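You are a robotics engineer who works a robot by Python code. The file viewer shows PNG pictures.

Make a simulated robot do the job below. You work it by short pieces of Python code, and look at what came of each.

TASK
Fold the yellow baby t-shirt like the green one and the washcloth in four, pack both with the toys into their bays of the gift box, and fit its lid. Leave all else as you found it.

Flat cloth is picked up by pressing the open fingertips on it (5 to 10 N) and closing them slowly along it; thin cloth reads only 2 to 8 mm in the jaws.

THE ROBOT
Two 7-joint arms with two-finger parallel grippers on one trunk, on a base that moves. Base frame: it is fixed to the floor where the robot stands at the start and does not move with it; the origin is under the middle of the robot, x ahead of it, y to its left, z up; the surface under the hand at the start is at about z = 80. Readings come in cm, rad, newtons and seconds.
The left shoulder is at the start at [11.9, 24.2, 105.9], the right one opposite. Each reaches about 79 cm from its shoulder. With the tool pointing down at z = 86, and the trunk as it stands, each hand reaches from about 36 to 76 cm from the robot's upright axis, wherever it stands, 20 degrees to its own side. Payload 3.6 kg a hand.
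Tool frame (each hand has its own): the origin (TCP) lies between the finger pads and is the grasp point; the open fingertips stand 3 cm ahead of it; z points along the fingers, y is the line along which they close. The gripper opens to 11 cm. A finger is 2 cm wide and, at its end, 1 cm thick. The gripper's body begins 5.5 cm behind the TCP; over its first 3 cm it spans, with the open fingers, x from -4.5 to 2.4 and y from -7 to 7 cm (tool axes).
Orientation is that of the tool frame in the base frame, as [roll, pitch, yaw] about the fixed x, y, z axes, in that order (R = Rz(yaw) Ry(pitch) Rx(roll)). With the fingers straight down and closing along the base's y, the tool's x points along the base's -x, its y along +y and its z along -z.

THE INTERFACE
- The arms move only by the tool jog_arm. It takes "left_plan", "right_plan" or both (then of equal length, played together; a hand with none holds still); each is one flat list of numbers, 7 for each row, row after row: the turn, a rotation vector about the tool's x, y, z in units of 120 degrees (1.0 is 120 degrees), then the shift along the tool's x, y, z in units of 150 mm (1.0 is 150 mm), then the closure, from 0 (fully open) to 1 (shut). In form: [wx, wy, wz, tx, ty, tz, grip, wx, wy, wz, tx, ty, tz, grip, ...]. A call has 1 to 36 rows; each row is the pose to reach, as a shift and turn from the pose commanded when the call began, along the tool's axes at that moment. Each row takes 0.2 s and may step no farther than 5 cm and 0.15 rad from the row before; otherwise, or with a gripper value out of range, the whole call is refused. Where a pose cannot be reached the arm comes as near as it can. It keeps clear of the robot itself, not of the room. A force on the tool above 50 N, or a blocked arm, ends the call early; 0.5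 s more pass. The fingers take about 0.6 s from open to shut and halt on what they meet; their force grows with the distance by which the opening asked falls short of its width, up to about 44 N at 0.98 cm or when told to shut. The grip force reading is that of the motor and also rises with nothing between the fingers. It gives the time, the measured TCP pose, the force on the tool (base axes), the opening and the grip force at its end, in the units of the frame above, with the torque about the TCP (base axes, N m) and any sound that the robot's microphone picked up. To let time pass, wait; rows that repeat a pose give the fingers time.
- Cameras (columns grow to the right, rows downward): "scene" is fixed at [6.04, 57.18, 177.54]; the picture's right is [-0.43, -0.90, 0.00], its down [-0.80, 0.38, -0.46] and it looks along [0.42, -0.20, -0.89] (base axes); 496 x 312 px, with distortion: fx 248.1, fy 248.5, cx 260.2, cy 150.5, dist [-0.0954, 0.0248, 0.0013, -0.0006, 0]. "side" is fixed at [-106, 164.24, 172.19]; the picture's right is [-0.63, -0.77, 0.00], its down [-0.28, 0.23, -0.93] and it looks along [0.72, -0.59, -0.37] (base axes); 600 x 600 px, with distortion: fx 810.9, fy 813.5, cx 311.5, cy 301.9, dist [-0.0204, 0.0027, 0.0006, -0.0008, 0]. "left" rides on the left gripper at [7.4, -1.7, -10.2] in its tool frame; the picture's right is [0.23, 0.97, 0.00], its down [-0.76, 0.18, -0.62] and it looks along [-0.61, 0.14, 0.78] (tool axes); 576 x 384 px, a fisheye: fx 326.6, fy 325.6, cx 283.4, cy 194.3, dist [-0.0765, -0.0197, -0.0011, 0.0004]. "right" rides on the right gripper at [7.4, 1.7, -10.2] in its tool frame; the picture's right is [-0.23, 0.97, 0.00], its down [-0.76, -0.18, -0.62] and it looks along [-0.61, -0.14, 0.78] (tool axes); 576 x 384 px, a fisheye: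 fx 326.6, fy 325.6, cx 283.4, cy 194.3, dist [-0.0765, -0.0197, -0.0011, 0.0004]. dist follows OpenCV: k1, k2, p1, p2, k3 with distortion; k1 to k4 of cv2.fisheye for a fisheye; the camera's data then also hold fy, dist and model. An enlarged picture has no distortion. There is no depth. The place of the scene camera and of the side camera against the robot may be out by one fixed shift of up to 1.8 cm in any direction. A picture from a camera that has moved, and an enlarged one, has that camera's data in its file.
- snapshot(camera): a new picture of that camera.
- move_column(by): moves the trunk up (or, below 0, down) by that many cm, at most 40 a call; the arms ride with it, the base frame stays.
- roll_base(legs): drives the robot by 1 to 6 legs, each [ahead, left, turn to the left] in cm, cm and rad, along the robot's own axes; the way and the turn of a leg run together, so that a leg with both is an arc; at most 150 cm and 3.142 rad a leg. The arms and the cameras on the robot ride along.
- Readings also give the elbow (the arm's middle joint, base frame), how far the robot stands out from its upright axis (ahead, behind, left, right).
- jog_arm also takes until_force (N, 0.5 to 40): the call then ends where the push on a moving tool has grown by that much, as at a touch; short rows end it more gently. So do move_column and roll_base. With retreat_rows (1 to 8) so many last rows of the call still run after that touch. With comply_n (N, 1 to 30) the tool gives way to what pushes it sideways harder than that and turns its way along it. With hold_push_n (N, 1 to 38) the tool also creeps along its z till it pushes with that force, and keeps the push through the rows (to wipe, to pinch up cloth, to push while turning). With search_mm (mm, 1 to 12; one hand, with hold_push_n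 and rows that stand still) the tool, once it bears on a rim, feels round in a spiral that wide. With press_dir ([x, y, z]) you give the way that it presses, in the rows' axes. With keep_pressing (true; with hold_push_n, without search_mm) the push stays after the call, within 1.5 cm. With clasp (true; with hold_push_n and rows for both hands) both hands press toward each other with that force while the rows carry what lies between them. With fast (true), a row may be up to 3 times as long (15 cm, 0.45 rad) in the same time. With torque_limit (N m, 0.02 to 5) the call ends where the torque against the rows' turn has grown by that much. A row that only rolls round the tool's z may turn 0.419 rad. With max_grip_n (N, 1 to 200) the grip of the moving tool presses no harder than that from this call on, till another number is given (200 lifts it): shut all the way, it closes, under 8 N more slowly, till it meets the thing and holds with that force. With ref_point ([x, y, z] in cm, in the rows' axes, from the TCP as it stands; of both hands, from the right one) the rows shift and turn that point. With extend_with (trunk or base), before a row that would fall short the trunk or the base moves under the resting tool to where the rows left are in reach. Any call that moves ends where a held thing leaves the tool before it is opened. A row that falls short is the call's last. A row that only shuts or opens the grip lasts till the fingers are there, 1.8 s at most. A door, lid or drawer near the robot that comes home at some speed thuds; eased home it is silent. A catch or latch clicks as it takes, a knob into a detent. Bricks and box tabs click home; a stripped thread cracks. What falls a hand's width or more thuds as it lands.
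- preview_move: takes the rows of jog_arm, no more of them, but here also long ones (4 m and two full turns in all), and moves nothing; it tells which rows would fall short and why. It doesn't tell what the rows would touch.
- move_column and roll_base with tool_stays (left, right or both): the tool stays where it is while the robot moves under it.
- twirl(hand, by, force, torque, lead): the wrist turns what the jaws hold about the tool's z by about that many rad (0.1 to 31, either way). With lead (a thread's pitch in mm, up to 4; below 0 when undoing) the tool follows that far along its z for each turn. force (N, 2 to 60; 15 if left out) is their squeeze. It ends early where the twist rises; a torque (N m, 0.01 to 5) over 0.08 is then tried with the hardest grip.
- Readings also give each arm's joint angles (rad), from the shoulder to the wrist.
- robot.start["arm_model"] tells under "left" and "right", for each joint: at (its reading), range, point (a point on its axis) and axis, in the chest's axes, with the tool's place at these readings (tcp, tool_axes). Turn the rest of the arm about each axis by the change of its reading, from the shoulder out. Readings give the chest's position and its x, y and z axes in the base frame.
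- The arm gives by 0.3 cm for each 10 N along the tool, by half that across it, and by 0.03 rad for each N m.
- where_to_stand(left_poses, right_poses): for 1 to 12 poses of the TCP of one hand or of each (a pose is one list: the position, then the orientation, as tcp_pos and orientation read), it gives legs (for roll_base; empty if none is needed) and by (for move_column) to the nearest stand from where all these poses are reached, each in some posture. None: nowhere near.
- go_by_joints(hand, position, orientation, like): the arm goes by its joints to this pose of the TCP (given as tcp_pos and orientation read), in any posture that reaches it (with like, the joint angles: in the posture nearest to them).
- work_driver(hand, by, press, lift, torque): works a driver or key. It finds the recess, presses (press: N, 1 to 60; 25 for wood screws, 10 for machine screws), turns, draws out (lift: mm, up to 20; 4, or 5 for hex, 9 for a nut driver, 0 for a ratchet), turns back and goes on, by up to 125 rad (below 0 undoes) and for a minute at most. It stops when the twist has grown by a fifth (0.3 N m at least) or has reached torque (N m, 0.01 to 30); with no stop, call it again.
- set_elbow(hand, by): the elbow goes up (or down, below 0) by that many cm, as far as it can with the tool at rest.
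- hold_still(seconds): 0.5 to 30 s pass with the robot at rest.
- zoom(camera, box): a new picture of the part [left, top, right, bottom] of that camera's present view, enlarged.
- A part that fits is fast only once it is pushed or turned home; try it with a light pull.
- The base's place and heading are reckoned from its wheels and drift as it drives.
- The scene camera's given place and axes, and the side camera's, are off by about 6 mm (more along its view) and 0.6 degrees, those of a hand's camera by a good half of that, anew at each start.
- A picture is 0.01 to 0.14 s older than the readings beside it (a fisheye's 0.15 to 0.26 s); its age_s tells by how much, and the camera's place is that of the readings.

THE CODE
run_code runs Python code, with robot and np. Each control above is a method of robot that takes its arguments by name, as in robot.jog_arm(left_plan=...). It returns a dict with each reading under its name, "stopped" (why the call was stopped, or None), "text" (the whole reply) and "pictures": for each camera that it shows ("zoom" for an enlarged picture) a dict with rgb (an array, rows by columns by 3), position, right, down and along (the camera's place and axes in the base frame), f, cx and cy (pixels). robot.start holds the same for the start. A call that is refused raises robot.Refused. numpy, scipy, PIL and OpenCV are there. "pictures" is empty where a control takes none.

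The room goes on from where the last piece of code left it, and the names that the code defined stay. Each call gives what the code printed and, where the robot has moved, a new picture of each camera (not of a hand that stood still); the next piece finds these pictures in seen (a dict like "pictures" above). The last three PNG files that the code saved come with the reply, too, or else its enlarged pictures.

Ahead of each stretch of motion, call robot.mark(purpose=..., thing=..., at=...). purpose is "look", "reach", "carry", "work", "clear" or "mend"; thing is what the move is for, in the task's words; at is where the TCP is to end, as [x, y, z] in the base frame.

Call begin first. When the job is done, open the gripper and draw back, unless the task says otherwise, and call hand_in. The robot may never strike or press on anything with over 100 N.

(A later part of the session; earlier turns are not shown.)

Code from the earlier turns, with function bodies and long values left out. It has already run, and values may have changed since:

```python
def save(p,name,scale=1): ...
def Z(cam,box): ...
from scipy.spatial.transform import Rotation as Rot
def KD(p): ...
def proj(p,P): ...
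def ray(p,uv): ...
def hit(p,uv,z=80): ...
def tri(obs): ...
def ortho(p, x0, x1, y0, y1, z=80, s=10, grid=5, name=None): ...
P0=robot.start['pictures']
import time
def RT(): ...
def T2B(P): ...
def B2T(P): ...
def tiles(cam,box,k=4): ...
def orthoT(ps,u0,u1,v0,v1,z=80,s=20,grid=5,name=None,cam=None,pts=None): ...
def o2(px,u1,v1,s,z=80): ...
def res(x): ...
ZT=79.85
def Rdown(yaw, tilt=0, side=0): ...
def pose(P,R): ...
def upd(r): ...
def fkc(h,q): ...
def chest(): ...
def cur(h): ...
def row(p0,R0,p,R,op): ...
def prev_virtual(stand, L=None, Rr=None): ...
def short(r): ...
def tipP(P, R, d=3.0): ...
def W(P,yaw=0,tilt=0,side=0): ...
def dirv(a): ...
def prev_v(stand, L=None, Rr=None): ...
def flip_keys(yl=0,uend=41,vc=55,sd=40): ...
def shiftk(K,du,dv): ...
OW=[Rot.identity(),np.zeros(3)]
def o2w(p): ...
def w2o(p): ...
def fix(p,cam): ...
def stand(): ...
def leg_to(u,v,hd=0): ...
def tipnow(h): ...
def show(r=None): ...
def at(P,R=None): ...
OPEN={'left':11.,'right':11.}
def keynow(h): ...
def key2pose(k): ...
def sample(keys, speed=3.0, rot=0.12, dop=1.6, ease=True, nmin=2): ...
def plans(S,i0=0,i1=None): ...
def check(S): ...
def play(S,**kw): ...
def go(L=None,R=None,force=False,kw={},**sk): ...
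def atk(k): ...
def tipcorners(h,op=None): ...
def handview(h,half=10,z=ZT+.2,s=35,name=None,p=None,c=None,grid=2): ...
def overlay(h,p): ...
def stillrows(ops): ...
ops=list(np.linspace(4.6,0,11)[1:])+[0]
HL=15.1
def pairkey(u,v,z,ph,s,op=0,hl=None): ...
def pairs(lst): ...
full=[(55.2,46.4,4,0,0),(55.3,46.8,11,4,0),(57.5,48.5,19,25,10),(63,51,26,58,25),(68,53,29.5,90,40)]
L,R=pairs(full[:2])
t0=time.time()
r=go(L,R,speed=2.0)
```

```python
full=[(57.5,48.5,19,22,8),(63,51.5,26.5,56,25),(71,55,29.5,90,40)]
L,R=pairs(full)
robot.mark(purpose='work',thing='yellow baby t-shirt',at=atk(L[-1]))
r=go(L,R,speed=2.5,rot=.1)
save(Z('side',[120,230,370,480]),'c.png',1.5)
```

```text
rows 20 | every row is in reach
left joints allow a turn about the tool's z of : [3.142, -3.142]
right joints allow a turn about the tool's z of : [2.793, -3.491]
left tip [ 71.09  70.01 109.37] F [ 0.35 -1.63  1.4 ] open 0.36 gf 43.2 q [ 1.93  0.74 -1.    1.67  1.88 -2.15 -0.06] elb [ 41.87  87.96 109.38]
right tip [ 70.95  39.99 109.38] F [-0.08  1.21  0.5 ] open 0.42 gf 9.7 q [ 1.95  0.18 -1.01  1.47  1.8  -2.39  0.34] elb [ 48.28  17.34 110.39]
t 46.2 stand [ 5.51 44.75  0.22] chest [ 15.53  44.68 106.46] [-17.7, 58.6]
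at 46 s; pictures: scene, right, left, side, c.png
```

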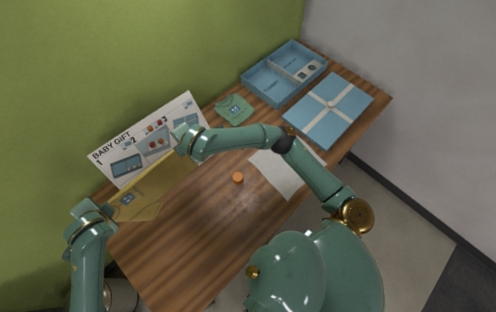

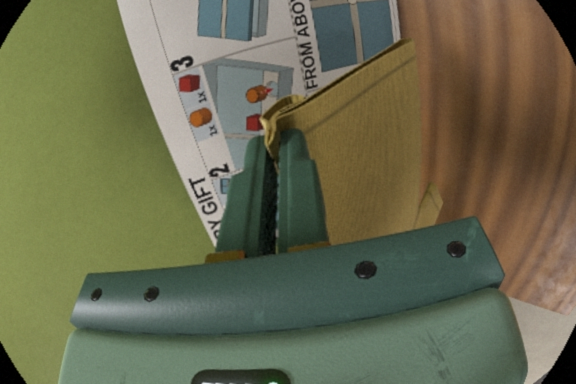

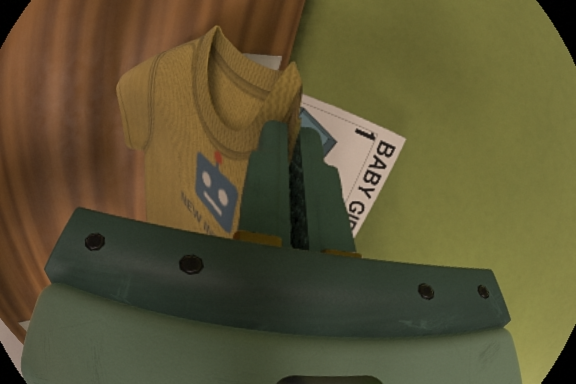

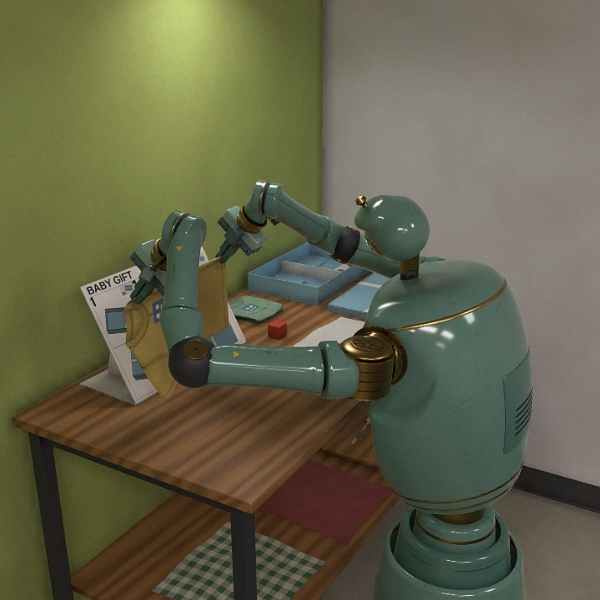

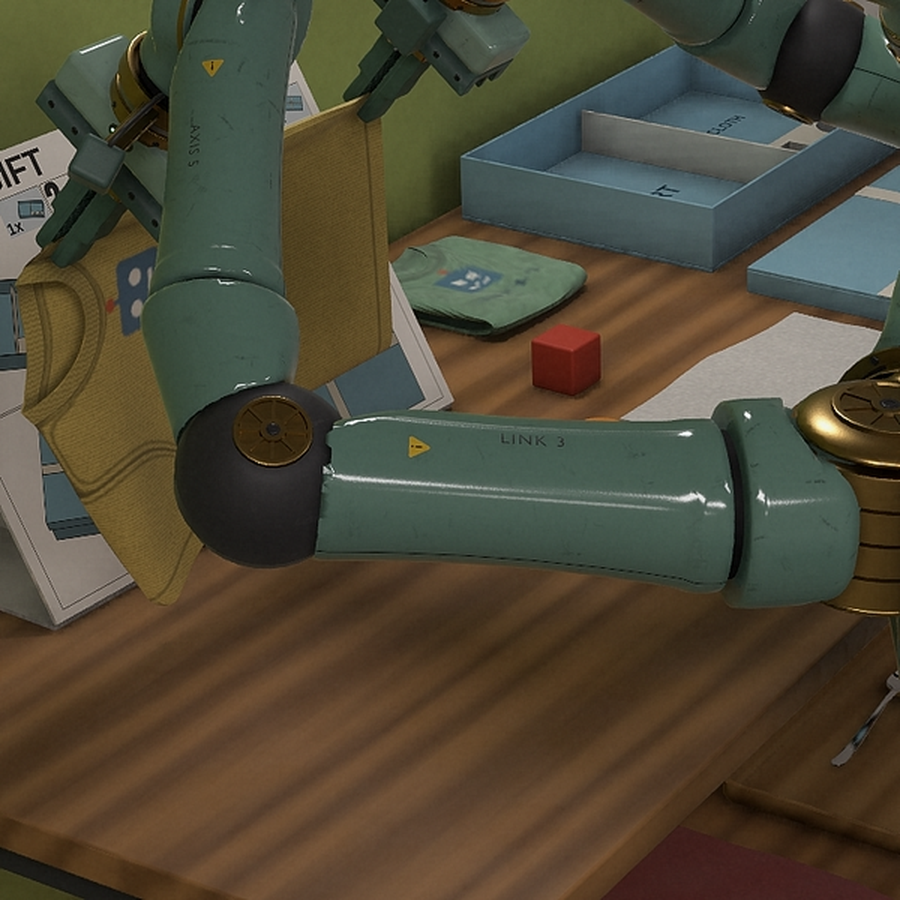

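```python
def vcheck(s2,L=None,R=None):
    s=stand();rot=Rot.from_euler('z',np.radians(s[2]-s2[2]));kw={}
    for h,ks in(('left',L),('right',R)):
        if ks is None: continue
        p0,R0=cur(h);rows=[]
        for k in ks:
            k=np.array(k,float);k[:2]=rot.apply([k[0]-s2[0],k[1]-s2[1],0])[:2]+s[:2];k[3]+=s[2]-s2[2]
            p,Rr=key2pose(k);rows+=row(p0,R0,p,Rr,k[6])
        kw[h+'_plan']=[float(a) for a in rows]
    return short(robot.preview_move(**kw)).replace('\n',' | ')
lay=[(71,55,29.5,90,40),(60,55,21,90,30),(48,55,9,90,15),(41,55,1.5,90,10),(41,55,8,90,0)]
L0,R0=pairs(lay)
L1=[[67,62.5,4,-90,0,0,4],[67,62.5,0,-90,0,0,4],[54,62.5,12,-90,0,-15,4],[41.5,62.5,2,-90,0,-40,4],[41.5,62.5,10,-90,0,0,4]]
R1=[[60,40.3,4,90,0,0,4],[60,40.3,0,90,0,0,4],[54,40.3,6,90,0,15,4],[47.5,40.3,2,90,0,40,4],[47.5,40.3,10,90,0,0,4]]
for s2 in[(-1,50,0),(-3,50,0),(-5,50,0)]:
  print(s2,vcheck(s2,L0+L1,R0+R1))
  for nm,(ul,yl,sl),(ur,yr,sr) in[('Lfar',(52,-180,-1),(41.5,0,1)),('Lnear',(41.5,0,1),(52,180,-1))]:
    seq=[(39.5,7,0),(39.5,0,0),(50,15,10),(61,2.5,30)]
    L2=[[ul,v,z,yl,0,sl*s,4] for v,z,s in seq];R2=[[ur,v,z,yr,0,sr*s,4] for v,z,s in seq]
    L2=[[ul,58,9,(yl-90)/2,0,0,4]]+L2;R2=[[ur,38,9,(yr+90)/2,0,0,4]]+R2
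    print('   ',nm,vcheck(s2,L0[:2]+L1[-1:]+L2,R0[:2]+R1[-1:]+R2))
```

```text
(-1, 50, 0) left hand would fall short: row 9, 10 (row 9: joint 4 at its end ; short by 4.0 cm and 0.105 rad; another posture of the arm reaches the last pose)
    Lfar right hand would fall short: row 8 (row 8: joint 2 at its end ; short by 2.7 cm and 0.052 rad; no clear posture reaches the last pose from here; it does with the base 7.1 cm ahead and 7.1 to the left; it does with the tool turned by [0.122, 0.209, -0.087] rad about the base axes)
    Lnear right hand would fall short: row 8 (row 8: joint 2 at its end ; short by 5.6 cm and 0.122 rad; no clear posture reaches the last pose from here; it does with the base 7.1 cm ahead and 7.1 to the left; it does with the tool turned by [0.489, 0.192, 0.0] rad about the base axes)
(-3, 50, 0) left hand would fall short: row 9 (row 9: joint 4 at its end ; short by 1.8 cm and 0.052 rad; another posture of the arm reaches the last pose)
    Lfar right hand would fall short: row 8 (row 8: joint 2 at its end ; short by 2.9 cm and 0.052 rad; no clear posture reaches the last pose from here; it does with the base 7.1 cm ahead and 7.1 to the left; it does with the tool turned by [0.244, 0.087, 0.0] rad about the base axes)
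    Lnear right hand would fall short: row 8 (row 8: joint 2 at its end ; short by 6.7 cm and 0.157 rad; no clear posture reaches the last pose from here; it does with the base 7.1 cm ahead and 7.1 to the left; it does with the tool turned by [0.454, -0.175, 0.192] rad about the base axes)
(-5, 50, 0) left hand would fall short: row 6, 7 (row 6: the arm is stretched; short by 0.8 cm and 0.0 rad; another posture of the arm reaches the last pose)
    Lfar right hand would fall short: row 8 (row 8: joint 2 at its end ; short by 3.1 cm and 0.07 rad; no clear posture reaches the last pose from here; it does with the base 7.1 cm ahead and 7.1 to the left; it does with the tool turned by [0.244, 0.087, 0.0] rad about the base axes)
    Lnear right hand would fall short: row 8 (row 8: joint 2 at its end ; short by 8.1 cm and 0.175 rad; no clear posture reaches the last pose from here; it does with the base 7.1 cm ahead and 7.1 to the left; it does with the tool turned by [0.454, -0.175, 0.192] rad about the base axes)
at 47 s; pictures: scene, side
```

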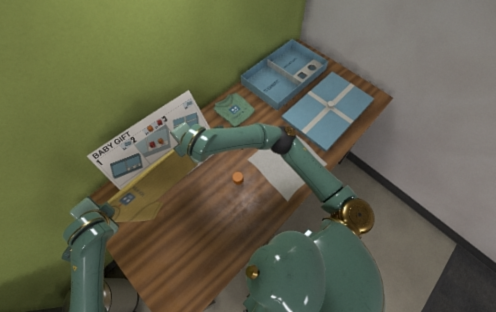

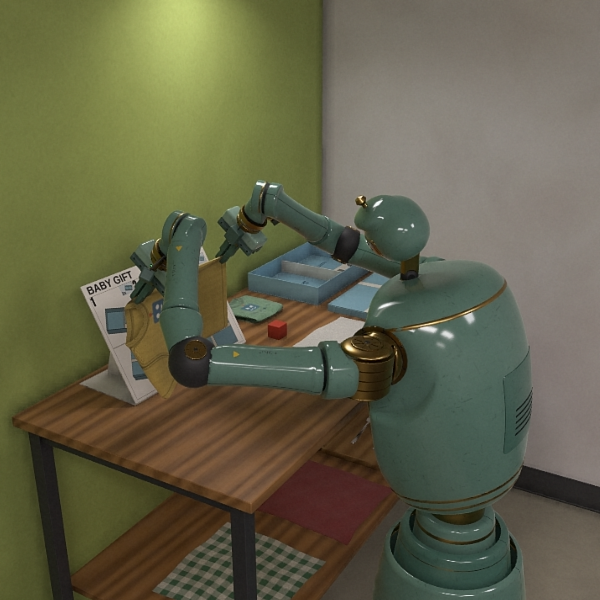

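```python
robot.mark(purpose='work',thing='yellow baby t-shirt',at=atk(keynow('left')))
r=upd(robot.roll_base(legs=[leg_to(-3.5,53,0)],tool_stays='both'));show(r)
if not r['stopped']:
    lay=[(67,55,27.5,90,38),(59,55,21,90,32),(49.5,55,11.5,90,22)]
    L,R=pairs(lay)
    robot.mark(purpose='work',thing='yellow baby t-shirt',at=atk(pairkey(41,55,1.5,90,10)[0]))
    r=go(L,R,speed=2.0,rot=.1)
    save(Z('side',[120,300,340,500]),'c.png',1.5);save(Z('scene',[100,150,290,300]),'b.png',2)
```

```text
left tip [ 71.11  70.23 109.36] F [ 0.35 -1.63  1.7 ] open 0.36 gf 44.1 q [ 1.97  0.36 -1.02  1.18  1.61 -2.   -0.27] elb [ 38.12  85.67 110.8 ]
right tip [ 71.12  40.24 109.35] F [0.3  1.06 0.2 ] open 0.42 gf 9.7 q [ 1.9   0.21 -0.87  1.14  1.49 -2.1  -0.21] elb [ 39.3   24.68 109.38]
t 50.6 stand [-3.61 52.92  0.11] chest [  6.6   52.92 106.47] [-17.8, 58.5]
rows 16 | every row is in reach
left joints allow a turn about the tool's z of : [3.84, -2.618]
right joints allow a turn about the tool's z of : [2.618, -3.84]
left tip [49.53 70.1  91.35] F [-0.02 -1.17  0.6 ] open 0.36 gf 44.2 q [ 1.78  0.77 -1.28  2.14  2.   -2.11  0.45] elb [ 32.66  96.93 104.98]
right tip [49.43 39.94 91.36] F [0.32 0.84 0.2 ] open 0.42 gf 9.7 q [ 1.7   0.61 -1.19  2.1   2.05 -2.3   0.62] elb [ 35.42  13.01 102.79]
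t 54.5 stand [-3.61 52.91  0.11] chest [  6.6   52.93 106.44] [-17.8, 58.5]
at 55 s; pictures: scene, right, left, side, c.png, b.png
```

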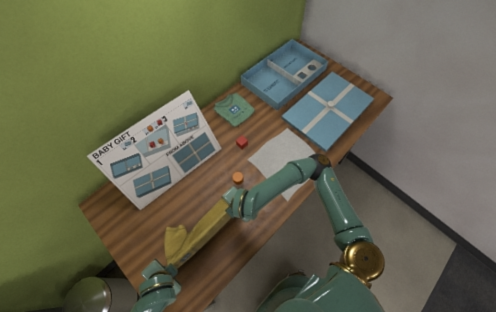

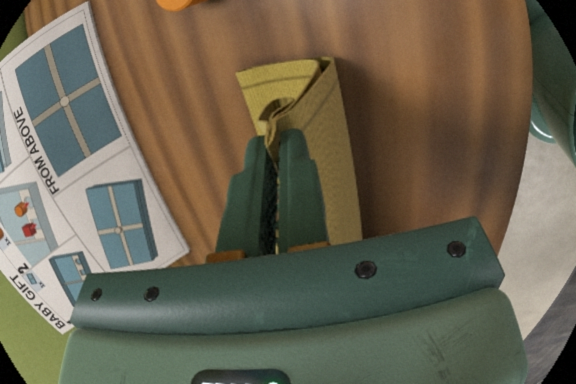

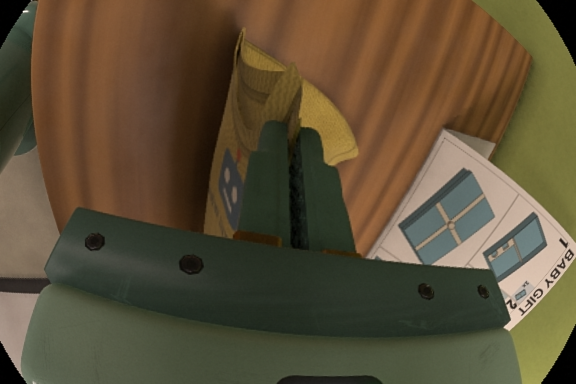

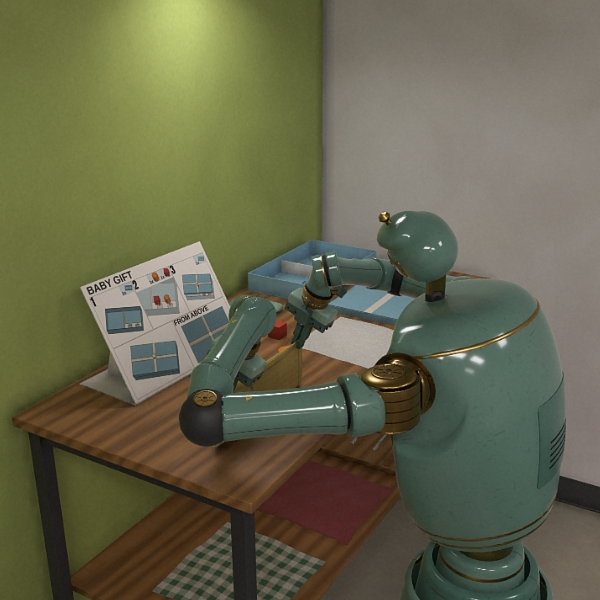

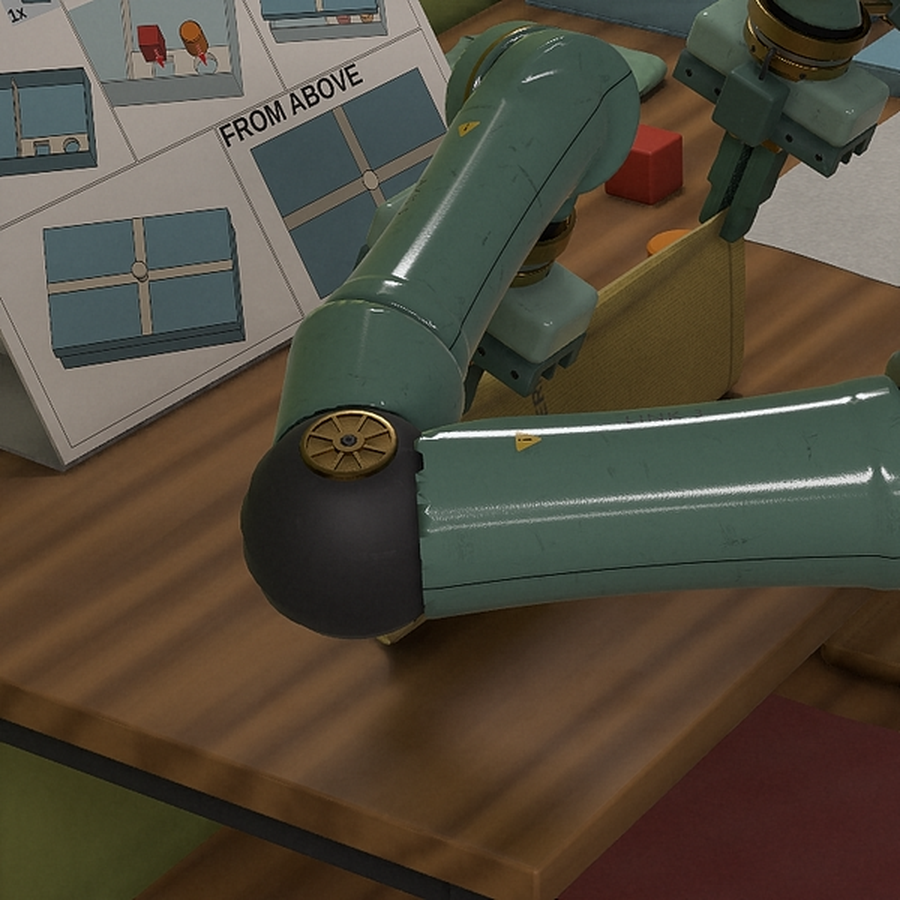

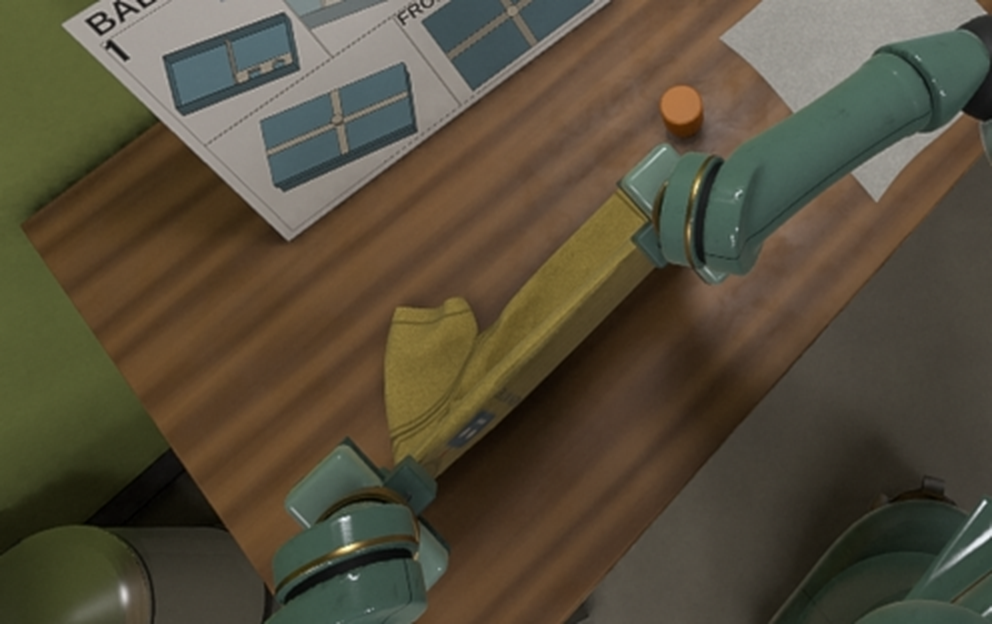

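```python
print(B2T(hit(fix(seen['right'],'right'),[[237,72],[333,58]],ZT+.2)))
def topview(u0,u1,v0,v1,z=ZT+.4,s=22,k=5,name='a.png',cam='scene',grid=5,pts=None):
    c=T2B([[u,v,z] for u in(u0,u1) for v in(v0,v1)]);uv=proj(fix(P0[cam],cam),c)
    Wd,Hh=(496,312) if cam=='scene' else(600,600)
    box=[max(uv[:,0].min(),0),max(uv[:,1].min(),0),min(uv[:,0].max(),Wd),min(uv[:,1].max(),Hh)]
    T=tiles(cam,box,k)
    # even out the exposure of the tiles against the whole picture
    whole=robot.snapshot(camera=cam)['pictures'][cam]
    for p in T:
        h,w=p['rgb'].shape[:2];g=np.array([[x,y] for x in np.linspace(5,w-6,24) for y in np.linspace(5,h-6,16)])
        q=proj(whole,np.array(p['position'])+100*ray(p,g));ok=(q[:,0]>0)&(q[:,0]<Wd-1)&(q[:,1]>0)&(q[:,1]<Hh-1)
        a=whole['rgb'][q[ok,1].round().astype(int),q[ok,0].round().astype(int)].mean(0);b=p['rgb'][g[ok,1].astype(int),g[ok,0].astype(int)].mean(0)
        p['rgb']=np.clip(p['rgb']*(a/b)*1.25,0,255).astype(np.uint8)
    return orthoT(T,u0,u1,v0,v1,z=z,s=s,cam=cam,name=name,grid=grid,pts=pts)
topview(33,78,25,85);
```

```text
[[58.24 39.51 80.05]
 [49.65 39.17 80.05]]
at 55 s; pictures: a.png
```

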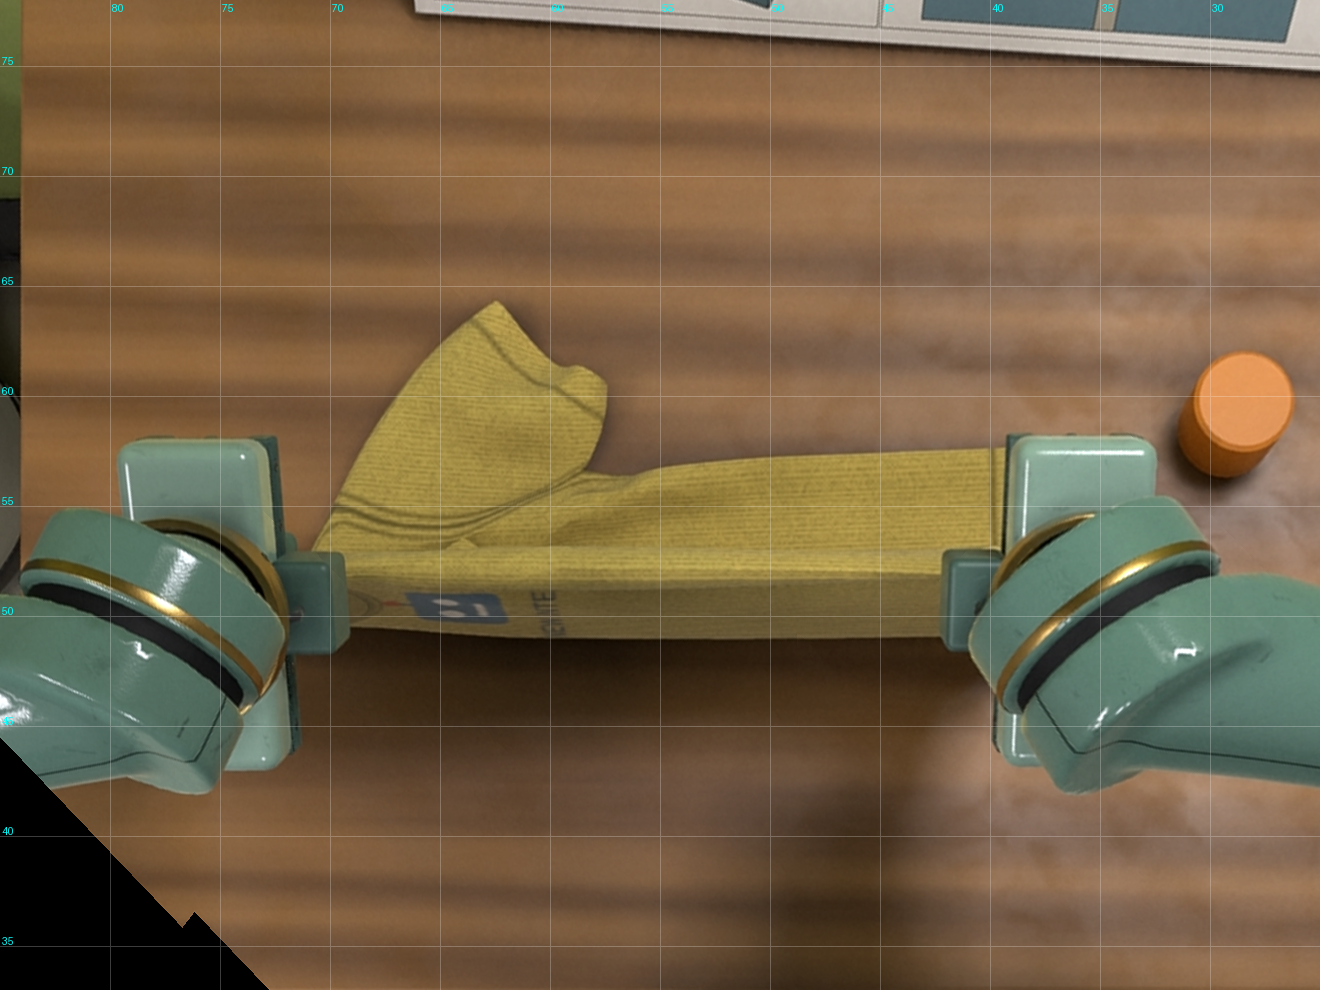

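```python
L,R=pairs([(44,55,6.5,90,18),(39,55,1.7,90,12)])
robot.mark(purpose='work',thing='yellow baby t-shirt',at=atk(L[-1]))
r=go(L,R,speed=1.6,rot=.1)
L,R=pairs([(38.8,55,1.9,90,12,2.2),(38.4,55,3.5,90,10,4.0),(42,55,9,90,5,4.0)])
L+=[[56,68,12,-90,0,0,4]];R+=[[54,39,12,90,0,0,4]]
robot.mark(purpose='clear',thing='yellow baby t-shirt',at=atk(L[-1]))
r=go(L,R,speed=3,dop=1.2)
topview(33,78,25,85);
```

```text
rows 11 | every row is in reach
left joints allow a turn about the tool's z of : [4.014, -2.443]
right joints allow a turn about the tool's z of : [2.269, -4.189]
left tip [38.95 70.09 81.6 ] F [ 0.07 -1.52  0.7 ] open 0.36 gf 43.9 q [ 1.58  0.85 -1.4   2.42  1.9  -2.05  0.64] elb [ 30.34  98.74 100.39]
right tip [38.99 39.89 81.56] F [0.04 0.95 0.4 ] open 0.42 gf 10.0 q [ 1.49  0.68 -1.32  2.36  1.98 -2.24  0.83] elb [33.13 11.52 97.5 ]
t 57.6 stand [-3.61 52.91  0.11] chest [  6.57  52.94 106.54] [-17.8, 58.5]
rows 12 | every row is in reach
left joints allow a turn about the tool's z of : [3.491, -3.491]
right joints allow a turn about the tool's z of : [3.491, -3.665]
left tip [56.03 68.12 91.68] F [-0.08 -0.5  -0.2 ] open 3.95 gf 0.1 q [ 1.87  0.48 -1.34  1.43  2.39 -2.29  0.21] elb [ 37.37  89.03 107.1 ]
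right tip [54.06 39.09 91.79] F [ 0.14 -0.48  0.2 ] open 4.03 gf 0.0 q [ 1.78  0.47 -1.21  1.53  2.43 -2.44  0.39] elb [ 37.59  17.1  104.9 ]
t 60.5 stand [-3.61 52.91  0.11] chest [  6.62  52.94 106.35] [-17.8, 58.5]
at 60 s; pictures: scene, right, left, side, a.png
```

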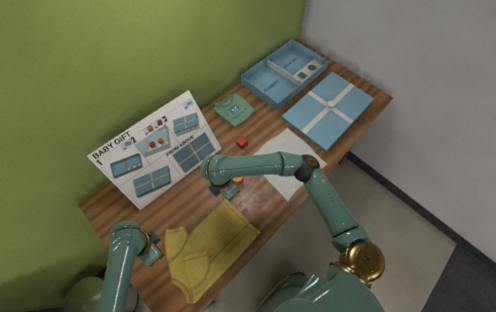

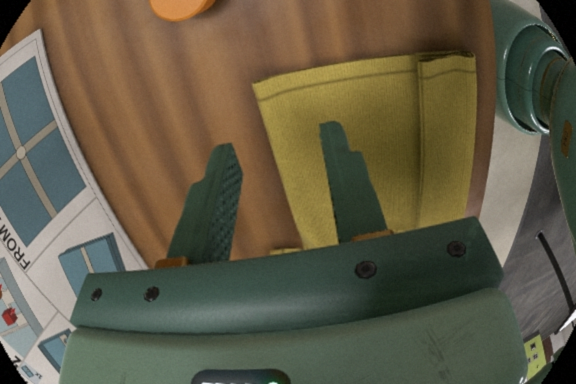

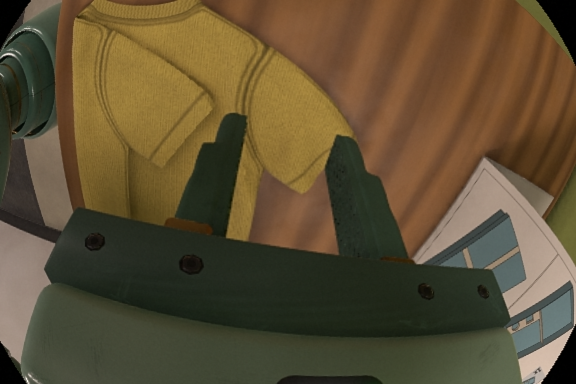

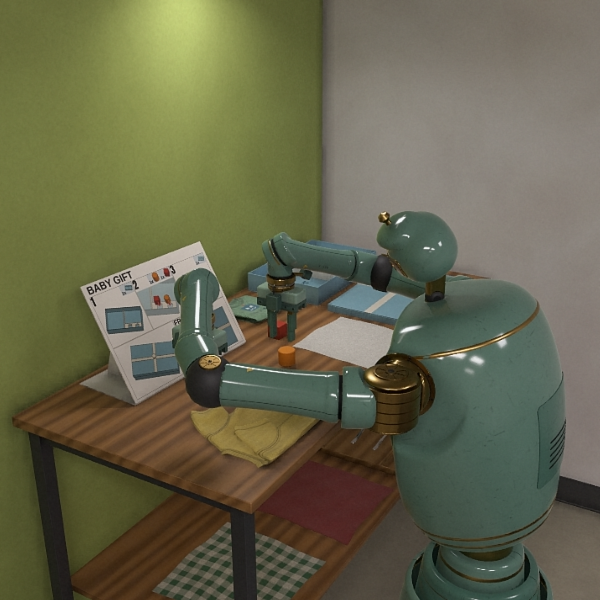

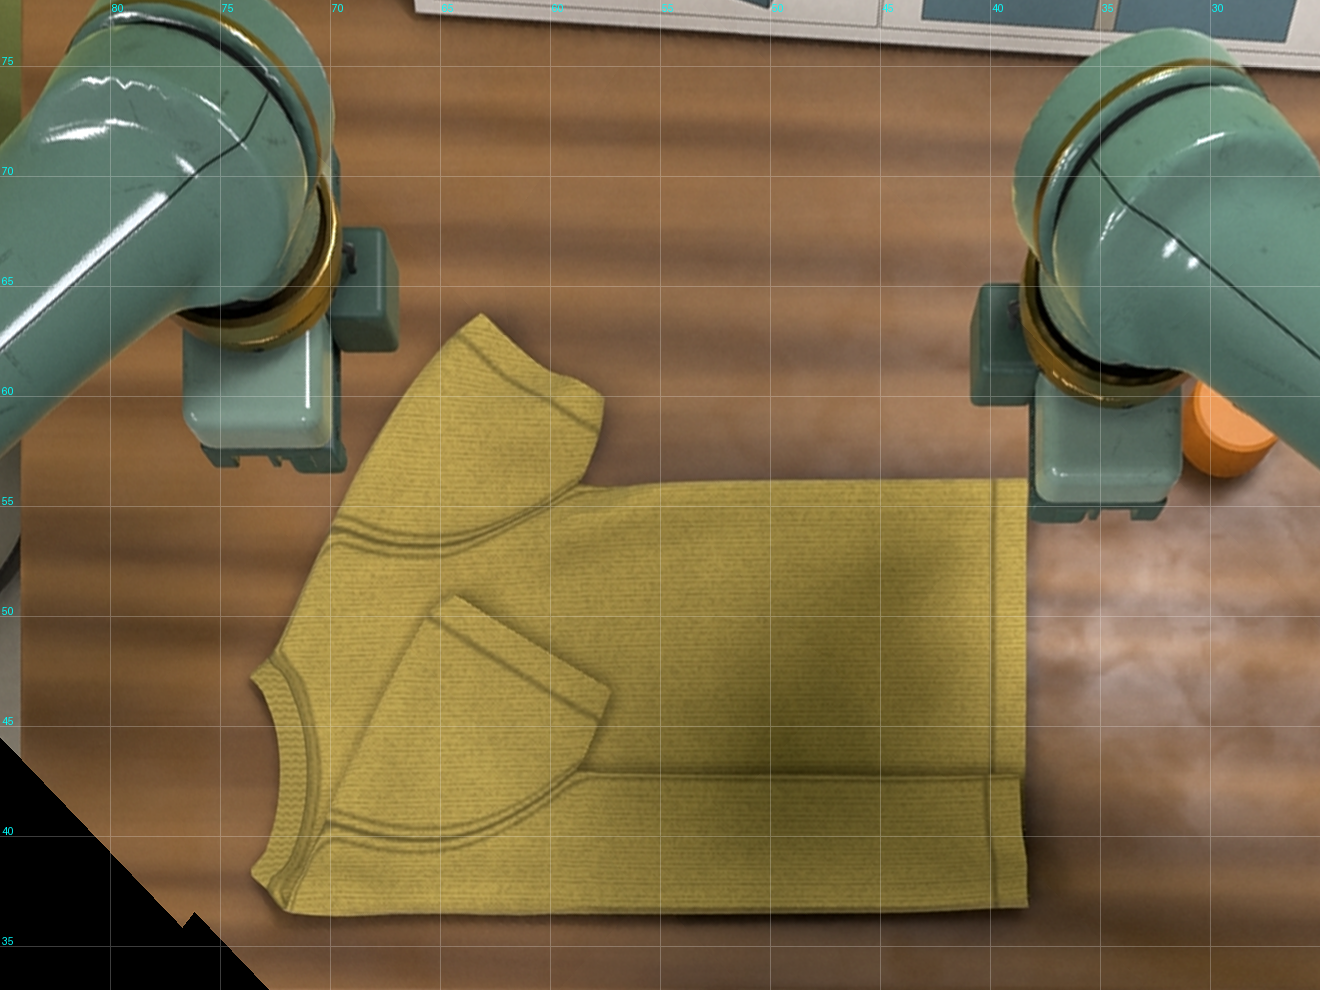

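```python
a=handview('left',half=14,s=26,c=[53,64],p=seen['left'],z=ZT+.35);b=handview('right',half=14,s=26,c=[48,42],p=seen['right'],z=ZT+.35)
save(np.hstack([a,b]),'a.png')
save(Z('side',[185,385,305,480]),'b.png',1.5)
```

```text
at 60 s; pictures: a.png, b.png
```

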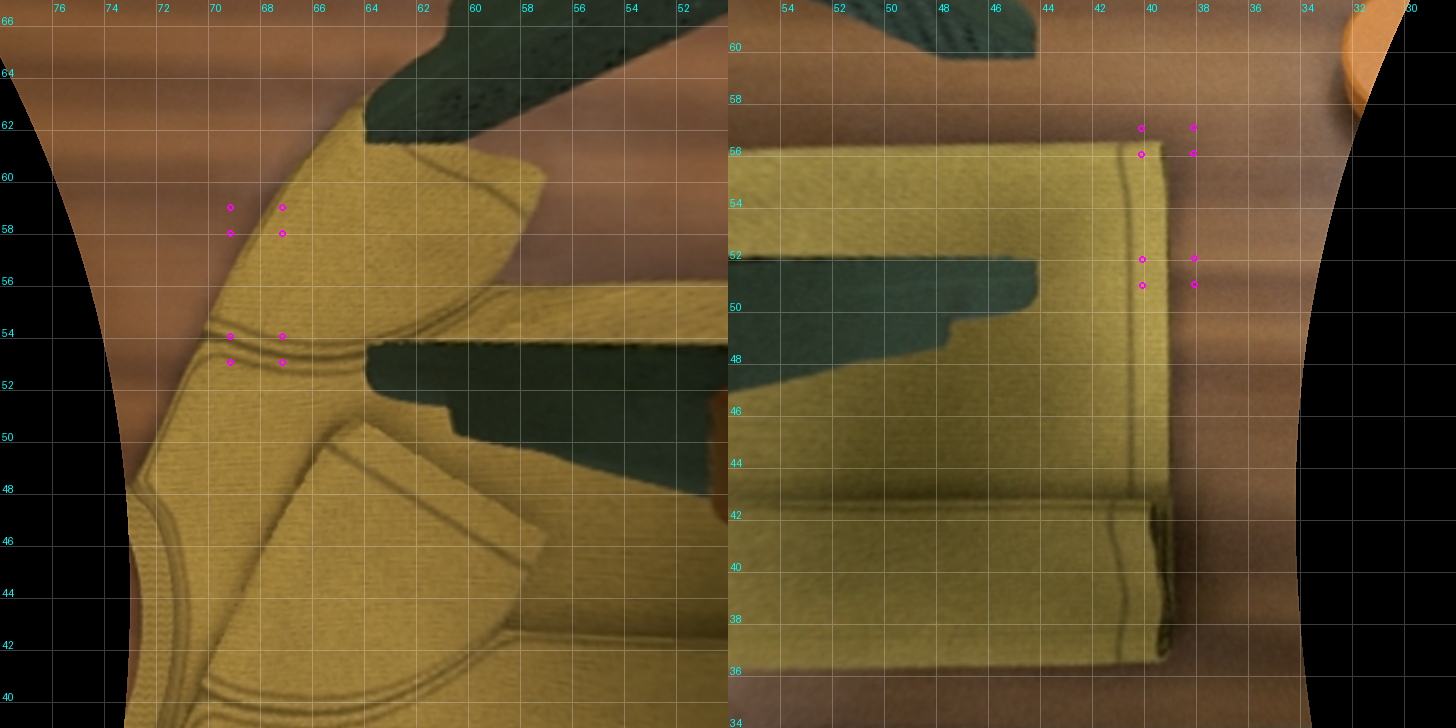

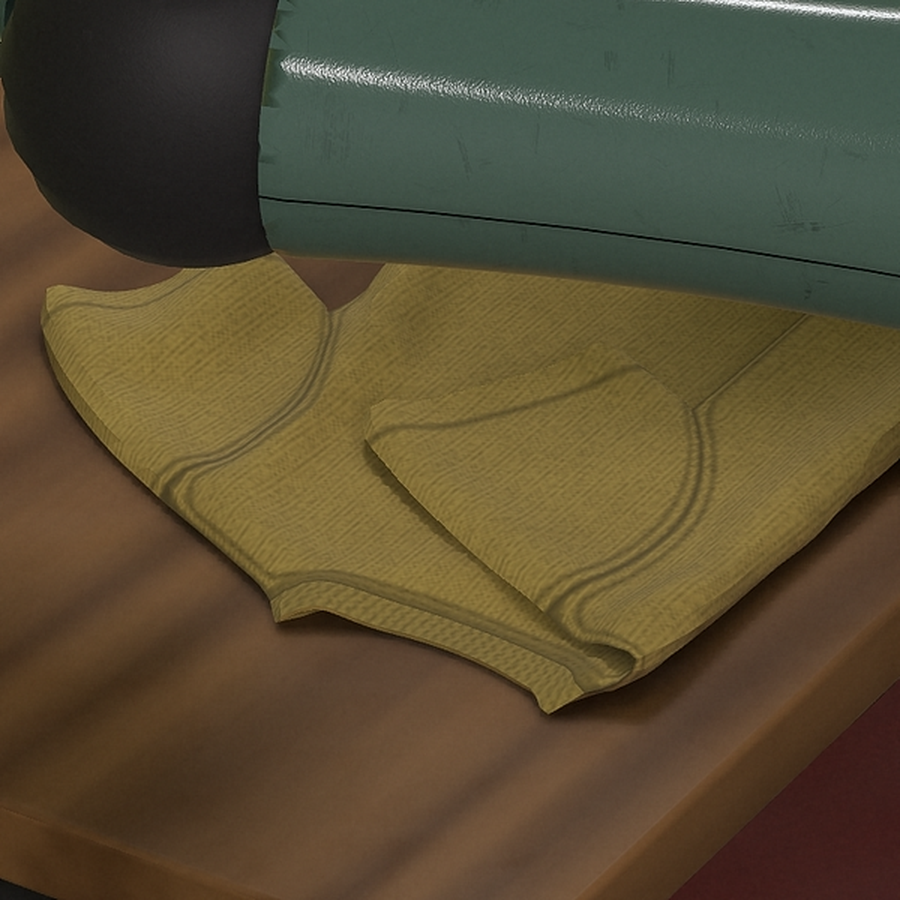

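```python
L=[[61,63.8,6,-90,0,0,3.3],[61.8,62.9,2.2,-90,0,0,3.3]];R=[[55,40.3,6,90,0,-2,3.1],[55.0,40.5,2.2,90,0,-3,3.1]]
robot.mark(purpose='reach',thing='yellow baby t-shirt',at=atk(L[-1]))
r=go(L,R,speed=2.5)
a=handview('left',half=7,s=50,z=ZT+.4,grid=1);b=handview('right',half=7,s=50,z=ZT+.35,grid=1)
save(np.hstack([a,b]),'a.png')
```

```text
rows 7 | every row is in reach
left joints allow a turn about the tool's z of : [2.967, -3.665]
right joints allow a turn about the tool's z of : [3.491, -3.491]
left tip [61.88 62.79 82.08] F [0.01 0.32 0.2 ] open 3.36 gf 0.1 q [ 1.66  0.2  -1.23  1.02  1.98 -2.12 -0.08] elb [ 39.12  80.68 100.82]
right tip [55.03 40.54 82.06] F [-0.11 -0.28  0.2 ] open 3.25 gf 0.0 q [ 1.53  0.39 -1.13  1.44  2.15 -2.36  0.27] elb [37.22 19.49 97.71]
t 62.3 stand [-3.61 52.91  0.11] chest [  6.58  52.94 106.46] [-17.8, 58.5]
at 62 s; pictures: scene, right, left, side, a.png
```

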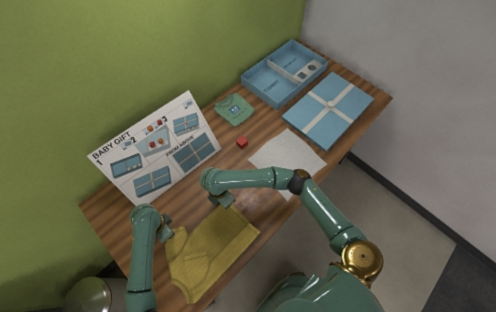

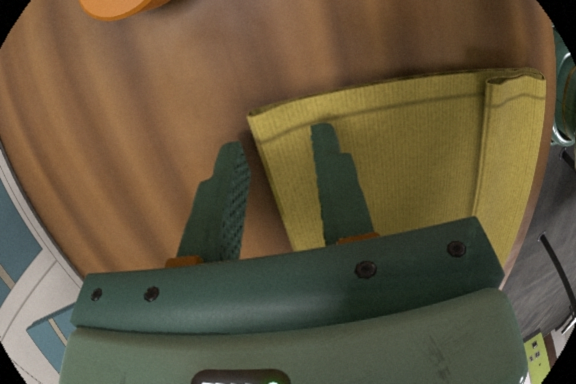

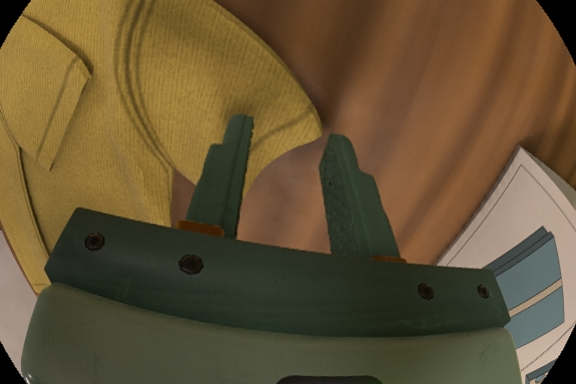

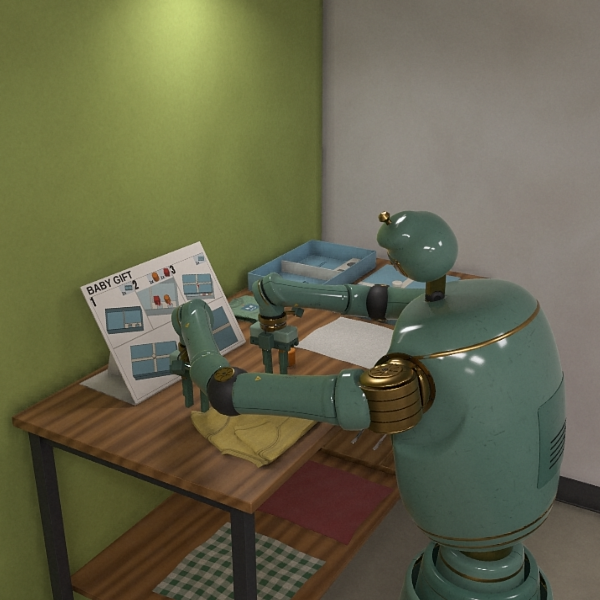

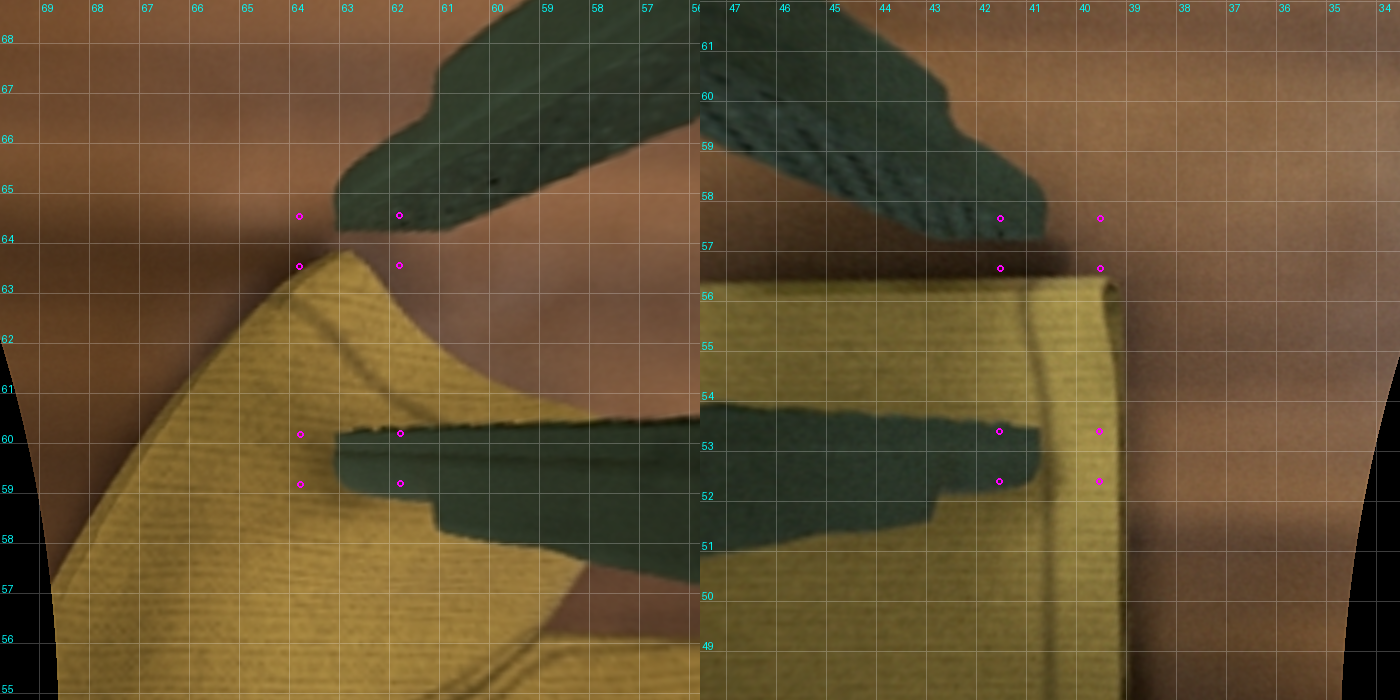

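```python
def pinch(inner,force=7,nwait=5,n=8,keep=1.0):
    # inner: {hand: (du,dv)} direction in which the hand drifts while it closes (toward the finger that stays), or None
    kw={}
    for h,dv_ in inner.items():
        o0=OPEN[h];p0,R0=cur(h);rows=[]
        ops=[o0]*nwait+list(np.linspace(o0,0.75,n)[1:])+[0,0]
        for i,o in enumerate(ops):
            sh=np.zeros(3)
            if dv_ is not None: sh=OW[0].inv().apply(T2B([dv_[0],dv_[1],0]))*keep*(o0-max(o,0.4))/2
            rows+=row(p0,R0,p0+sh,R0,o)
        kw[h+'_plan']=[float(a) for a in rows]
    r=upd(robot.jog_arm(hold_push_n=force,**kw))
    for h in inner: OPEN[h]=0
    show(r);return r
L=[[61.5,62.8,0.8,-90,0,0,3.3]];R=[[54.95,40.8,0.7,90,0,-3,3.1]]
robot.mark(purpose='reach',thing='yellow baby t-shirt',at=atk(L[-1]))
r=go(L,R,speed=1.5)
r=pinch({'left':(-1,0),'right':(-1,0)},keep=.8)
save(Z('right',[170,40,390,200]),'a.png',1.3);save(Z('left',[170,40,390,200]),'b.png',1.3)
```

```text
rows 3 | every row is in reach
left joints allow a turn about the tool's z of : [2.967, -3.665]
right joints allow a turn about the tool's z of : [3.491, -3.491]
left tip [61.48 62.83 80.65] F [ 0.47 -0.18  0.5 ] open 3.36 gf 0.1 q [ 1.63  0.2  -1.24  1.03  1.95 -2.1  -0.08] elb [ 38.93  80.74 100.  ]
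right tip [55.03 40.7  80.5 ] F [ 0.36 -0.46  0.3 ] open 3.25 gf 0.1 q [ 1.5   0.38 -1.12  1.42  2.1  -2.33  0.23] elb [37.01 19.77 96.71]
t 63.3 stand [-3.61 52.91  0.11] chest [  6.57  52.94 106.46] [-17.8, 58.5]
left joints allow a turn about the tool's z of : [2.967, -3.491]
right joints allow a turn about the tool's z of : [3.491, -3.491]
left tip [60.39 62.81 80.14] F [1.   0.37 7.5 ] open 0.25 gf 33.6 q [ 1.61  0.24 -1.25  1.11  1.96 -2.09 -0.04] elb [38.69 81.8  99.41]
right tip [53.94 40.76 80.22] F [ 2.07 -0.46  7.4 ] open 0.28 gf 44.1 q [ 1.49  0.4  -1.14  1.48  2.1  -2.32  0.27] elb [36.74 19.12 96.5 ]
t 66.6 stand [-3.61 52.91  0.11] chest [  6.52  52.92 106.48] [-17.8, 58.5]
at 67 s; pictures: scene, right, left, side, a.png, b.png
```

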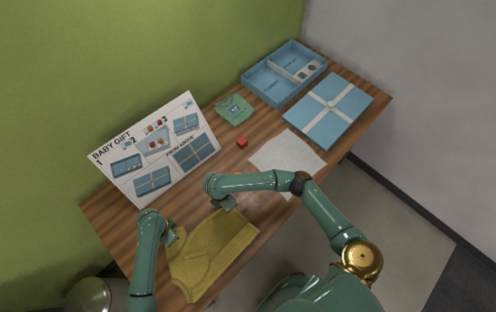

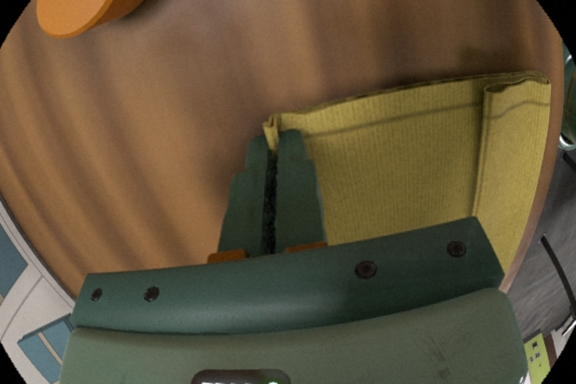

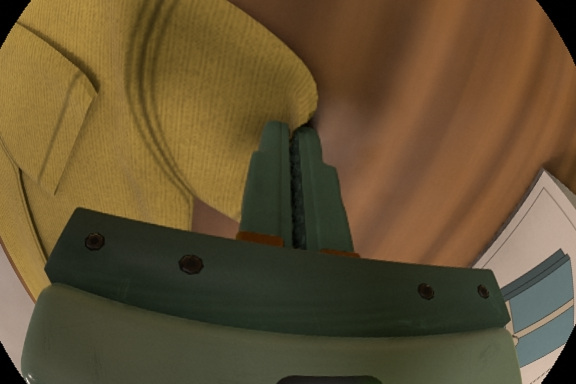

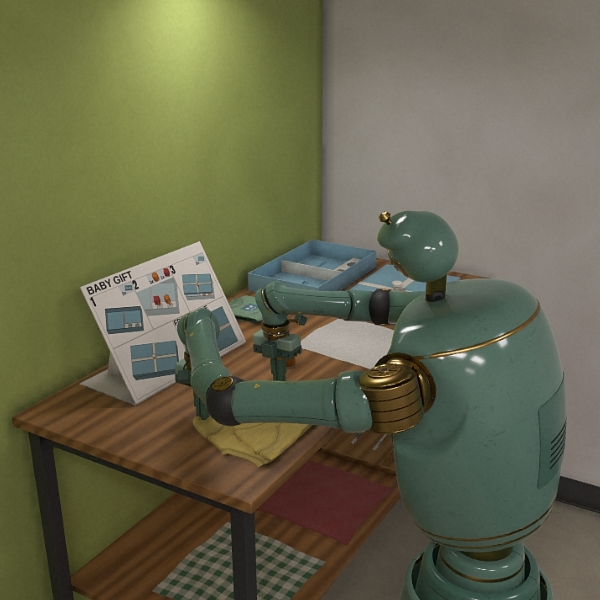

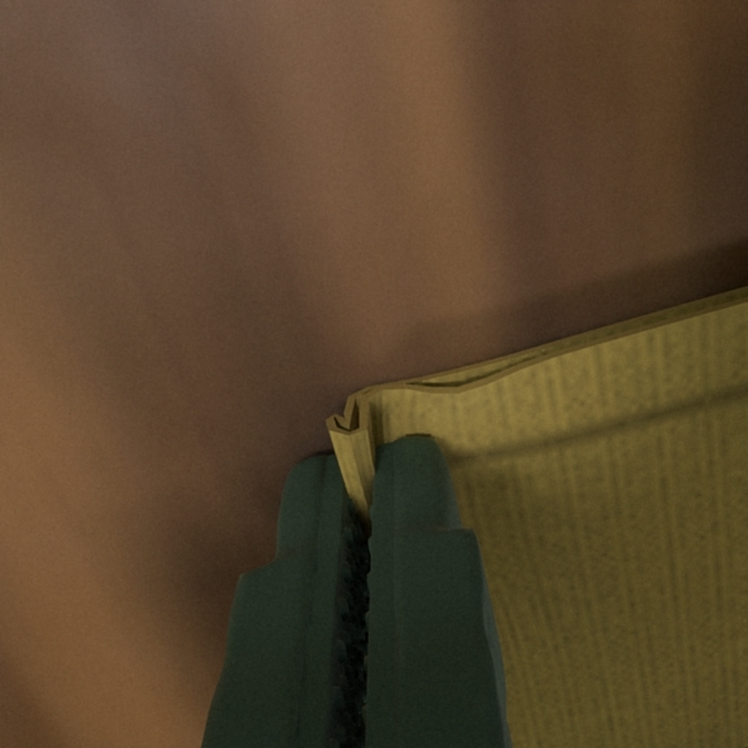

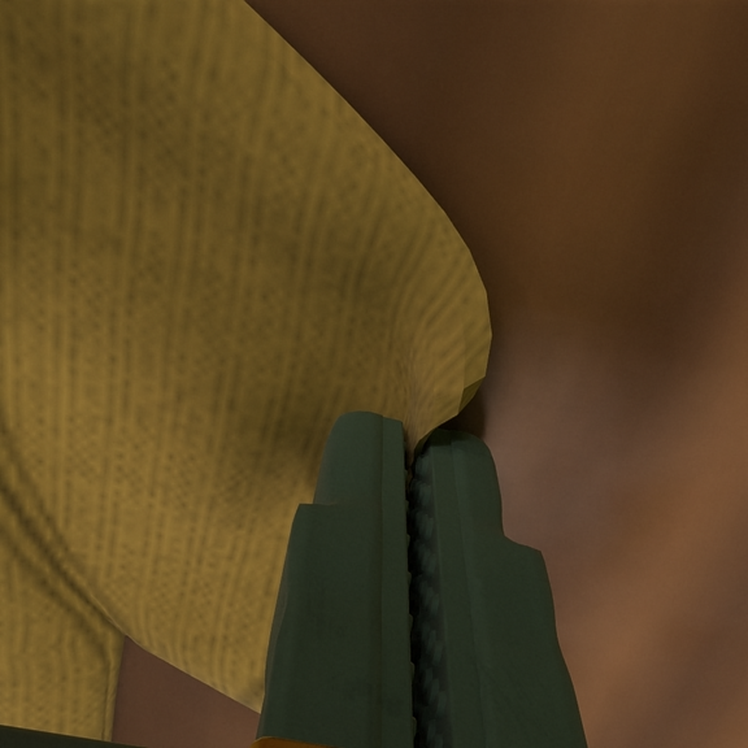

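```python
L=[];R=[]
for f in(.17,.33,.5,.67,.83,1.):
    a=np.pi*f
    L.append([50.65+9.65*np.cos(a),62.8+1.0*f,0.4+8.3*np.sin(a)+2.1*f,-90,0,-30*f,0])
    R.append([50.45+3.45*np.cos(a),40.8,0.4+2.5*np.sin(a)+1.9*f,90,0,-3+43*f,0])
robot.mark(purpose='work',thing='yellow baby t-shirt',at=atk(L[-1]))
r=go(L,R,speed=2.0,rot=.1)
topview(33,62,30,80,z=ZT+.6,s=26);save(Z('right',[150,20,450,230]),'b.png',1.3);save(Z('left',[150,20,480,230]),'c.png',1.3)
```

```text
rows 16 | every row is in reach
left joints allow a turn about the tool's z of : [4.014, -1.92]
right joints allow a turn about the tool's z of : [3.491, -3.84]
left tip [40.92 63.79 82.08] F [ 0.3  -0.33  1.2 ] open 0.22 gf 33.5 q [ 1.65  0.6  -1.58  2.46  1.63 -2.18  0.98] elb [ 35.3   92.27 100.49]
right tip [46.91 40.77 81.87] F [ 0.47 -0.18  0.3 ] open 0.28 gf 43.6 q [ 1.26  0.63 -1.26  2.37  1.3  -2.28  0.68] elb [31.3  12.62 91.79]
t 70.1 stand [-3.61 52.91  0.11] chest [  6.57  52.95 106.47] [-17.8, 58.5]
at 70 s; pictures: scene, right, left, side, a.png, b.png, c.png
```

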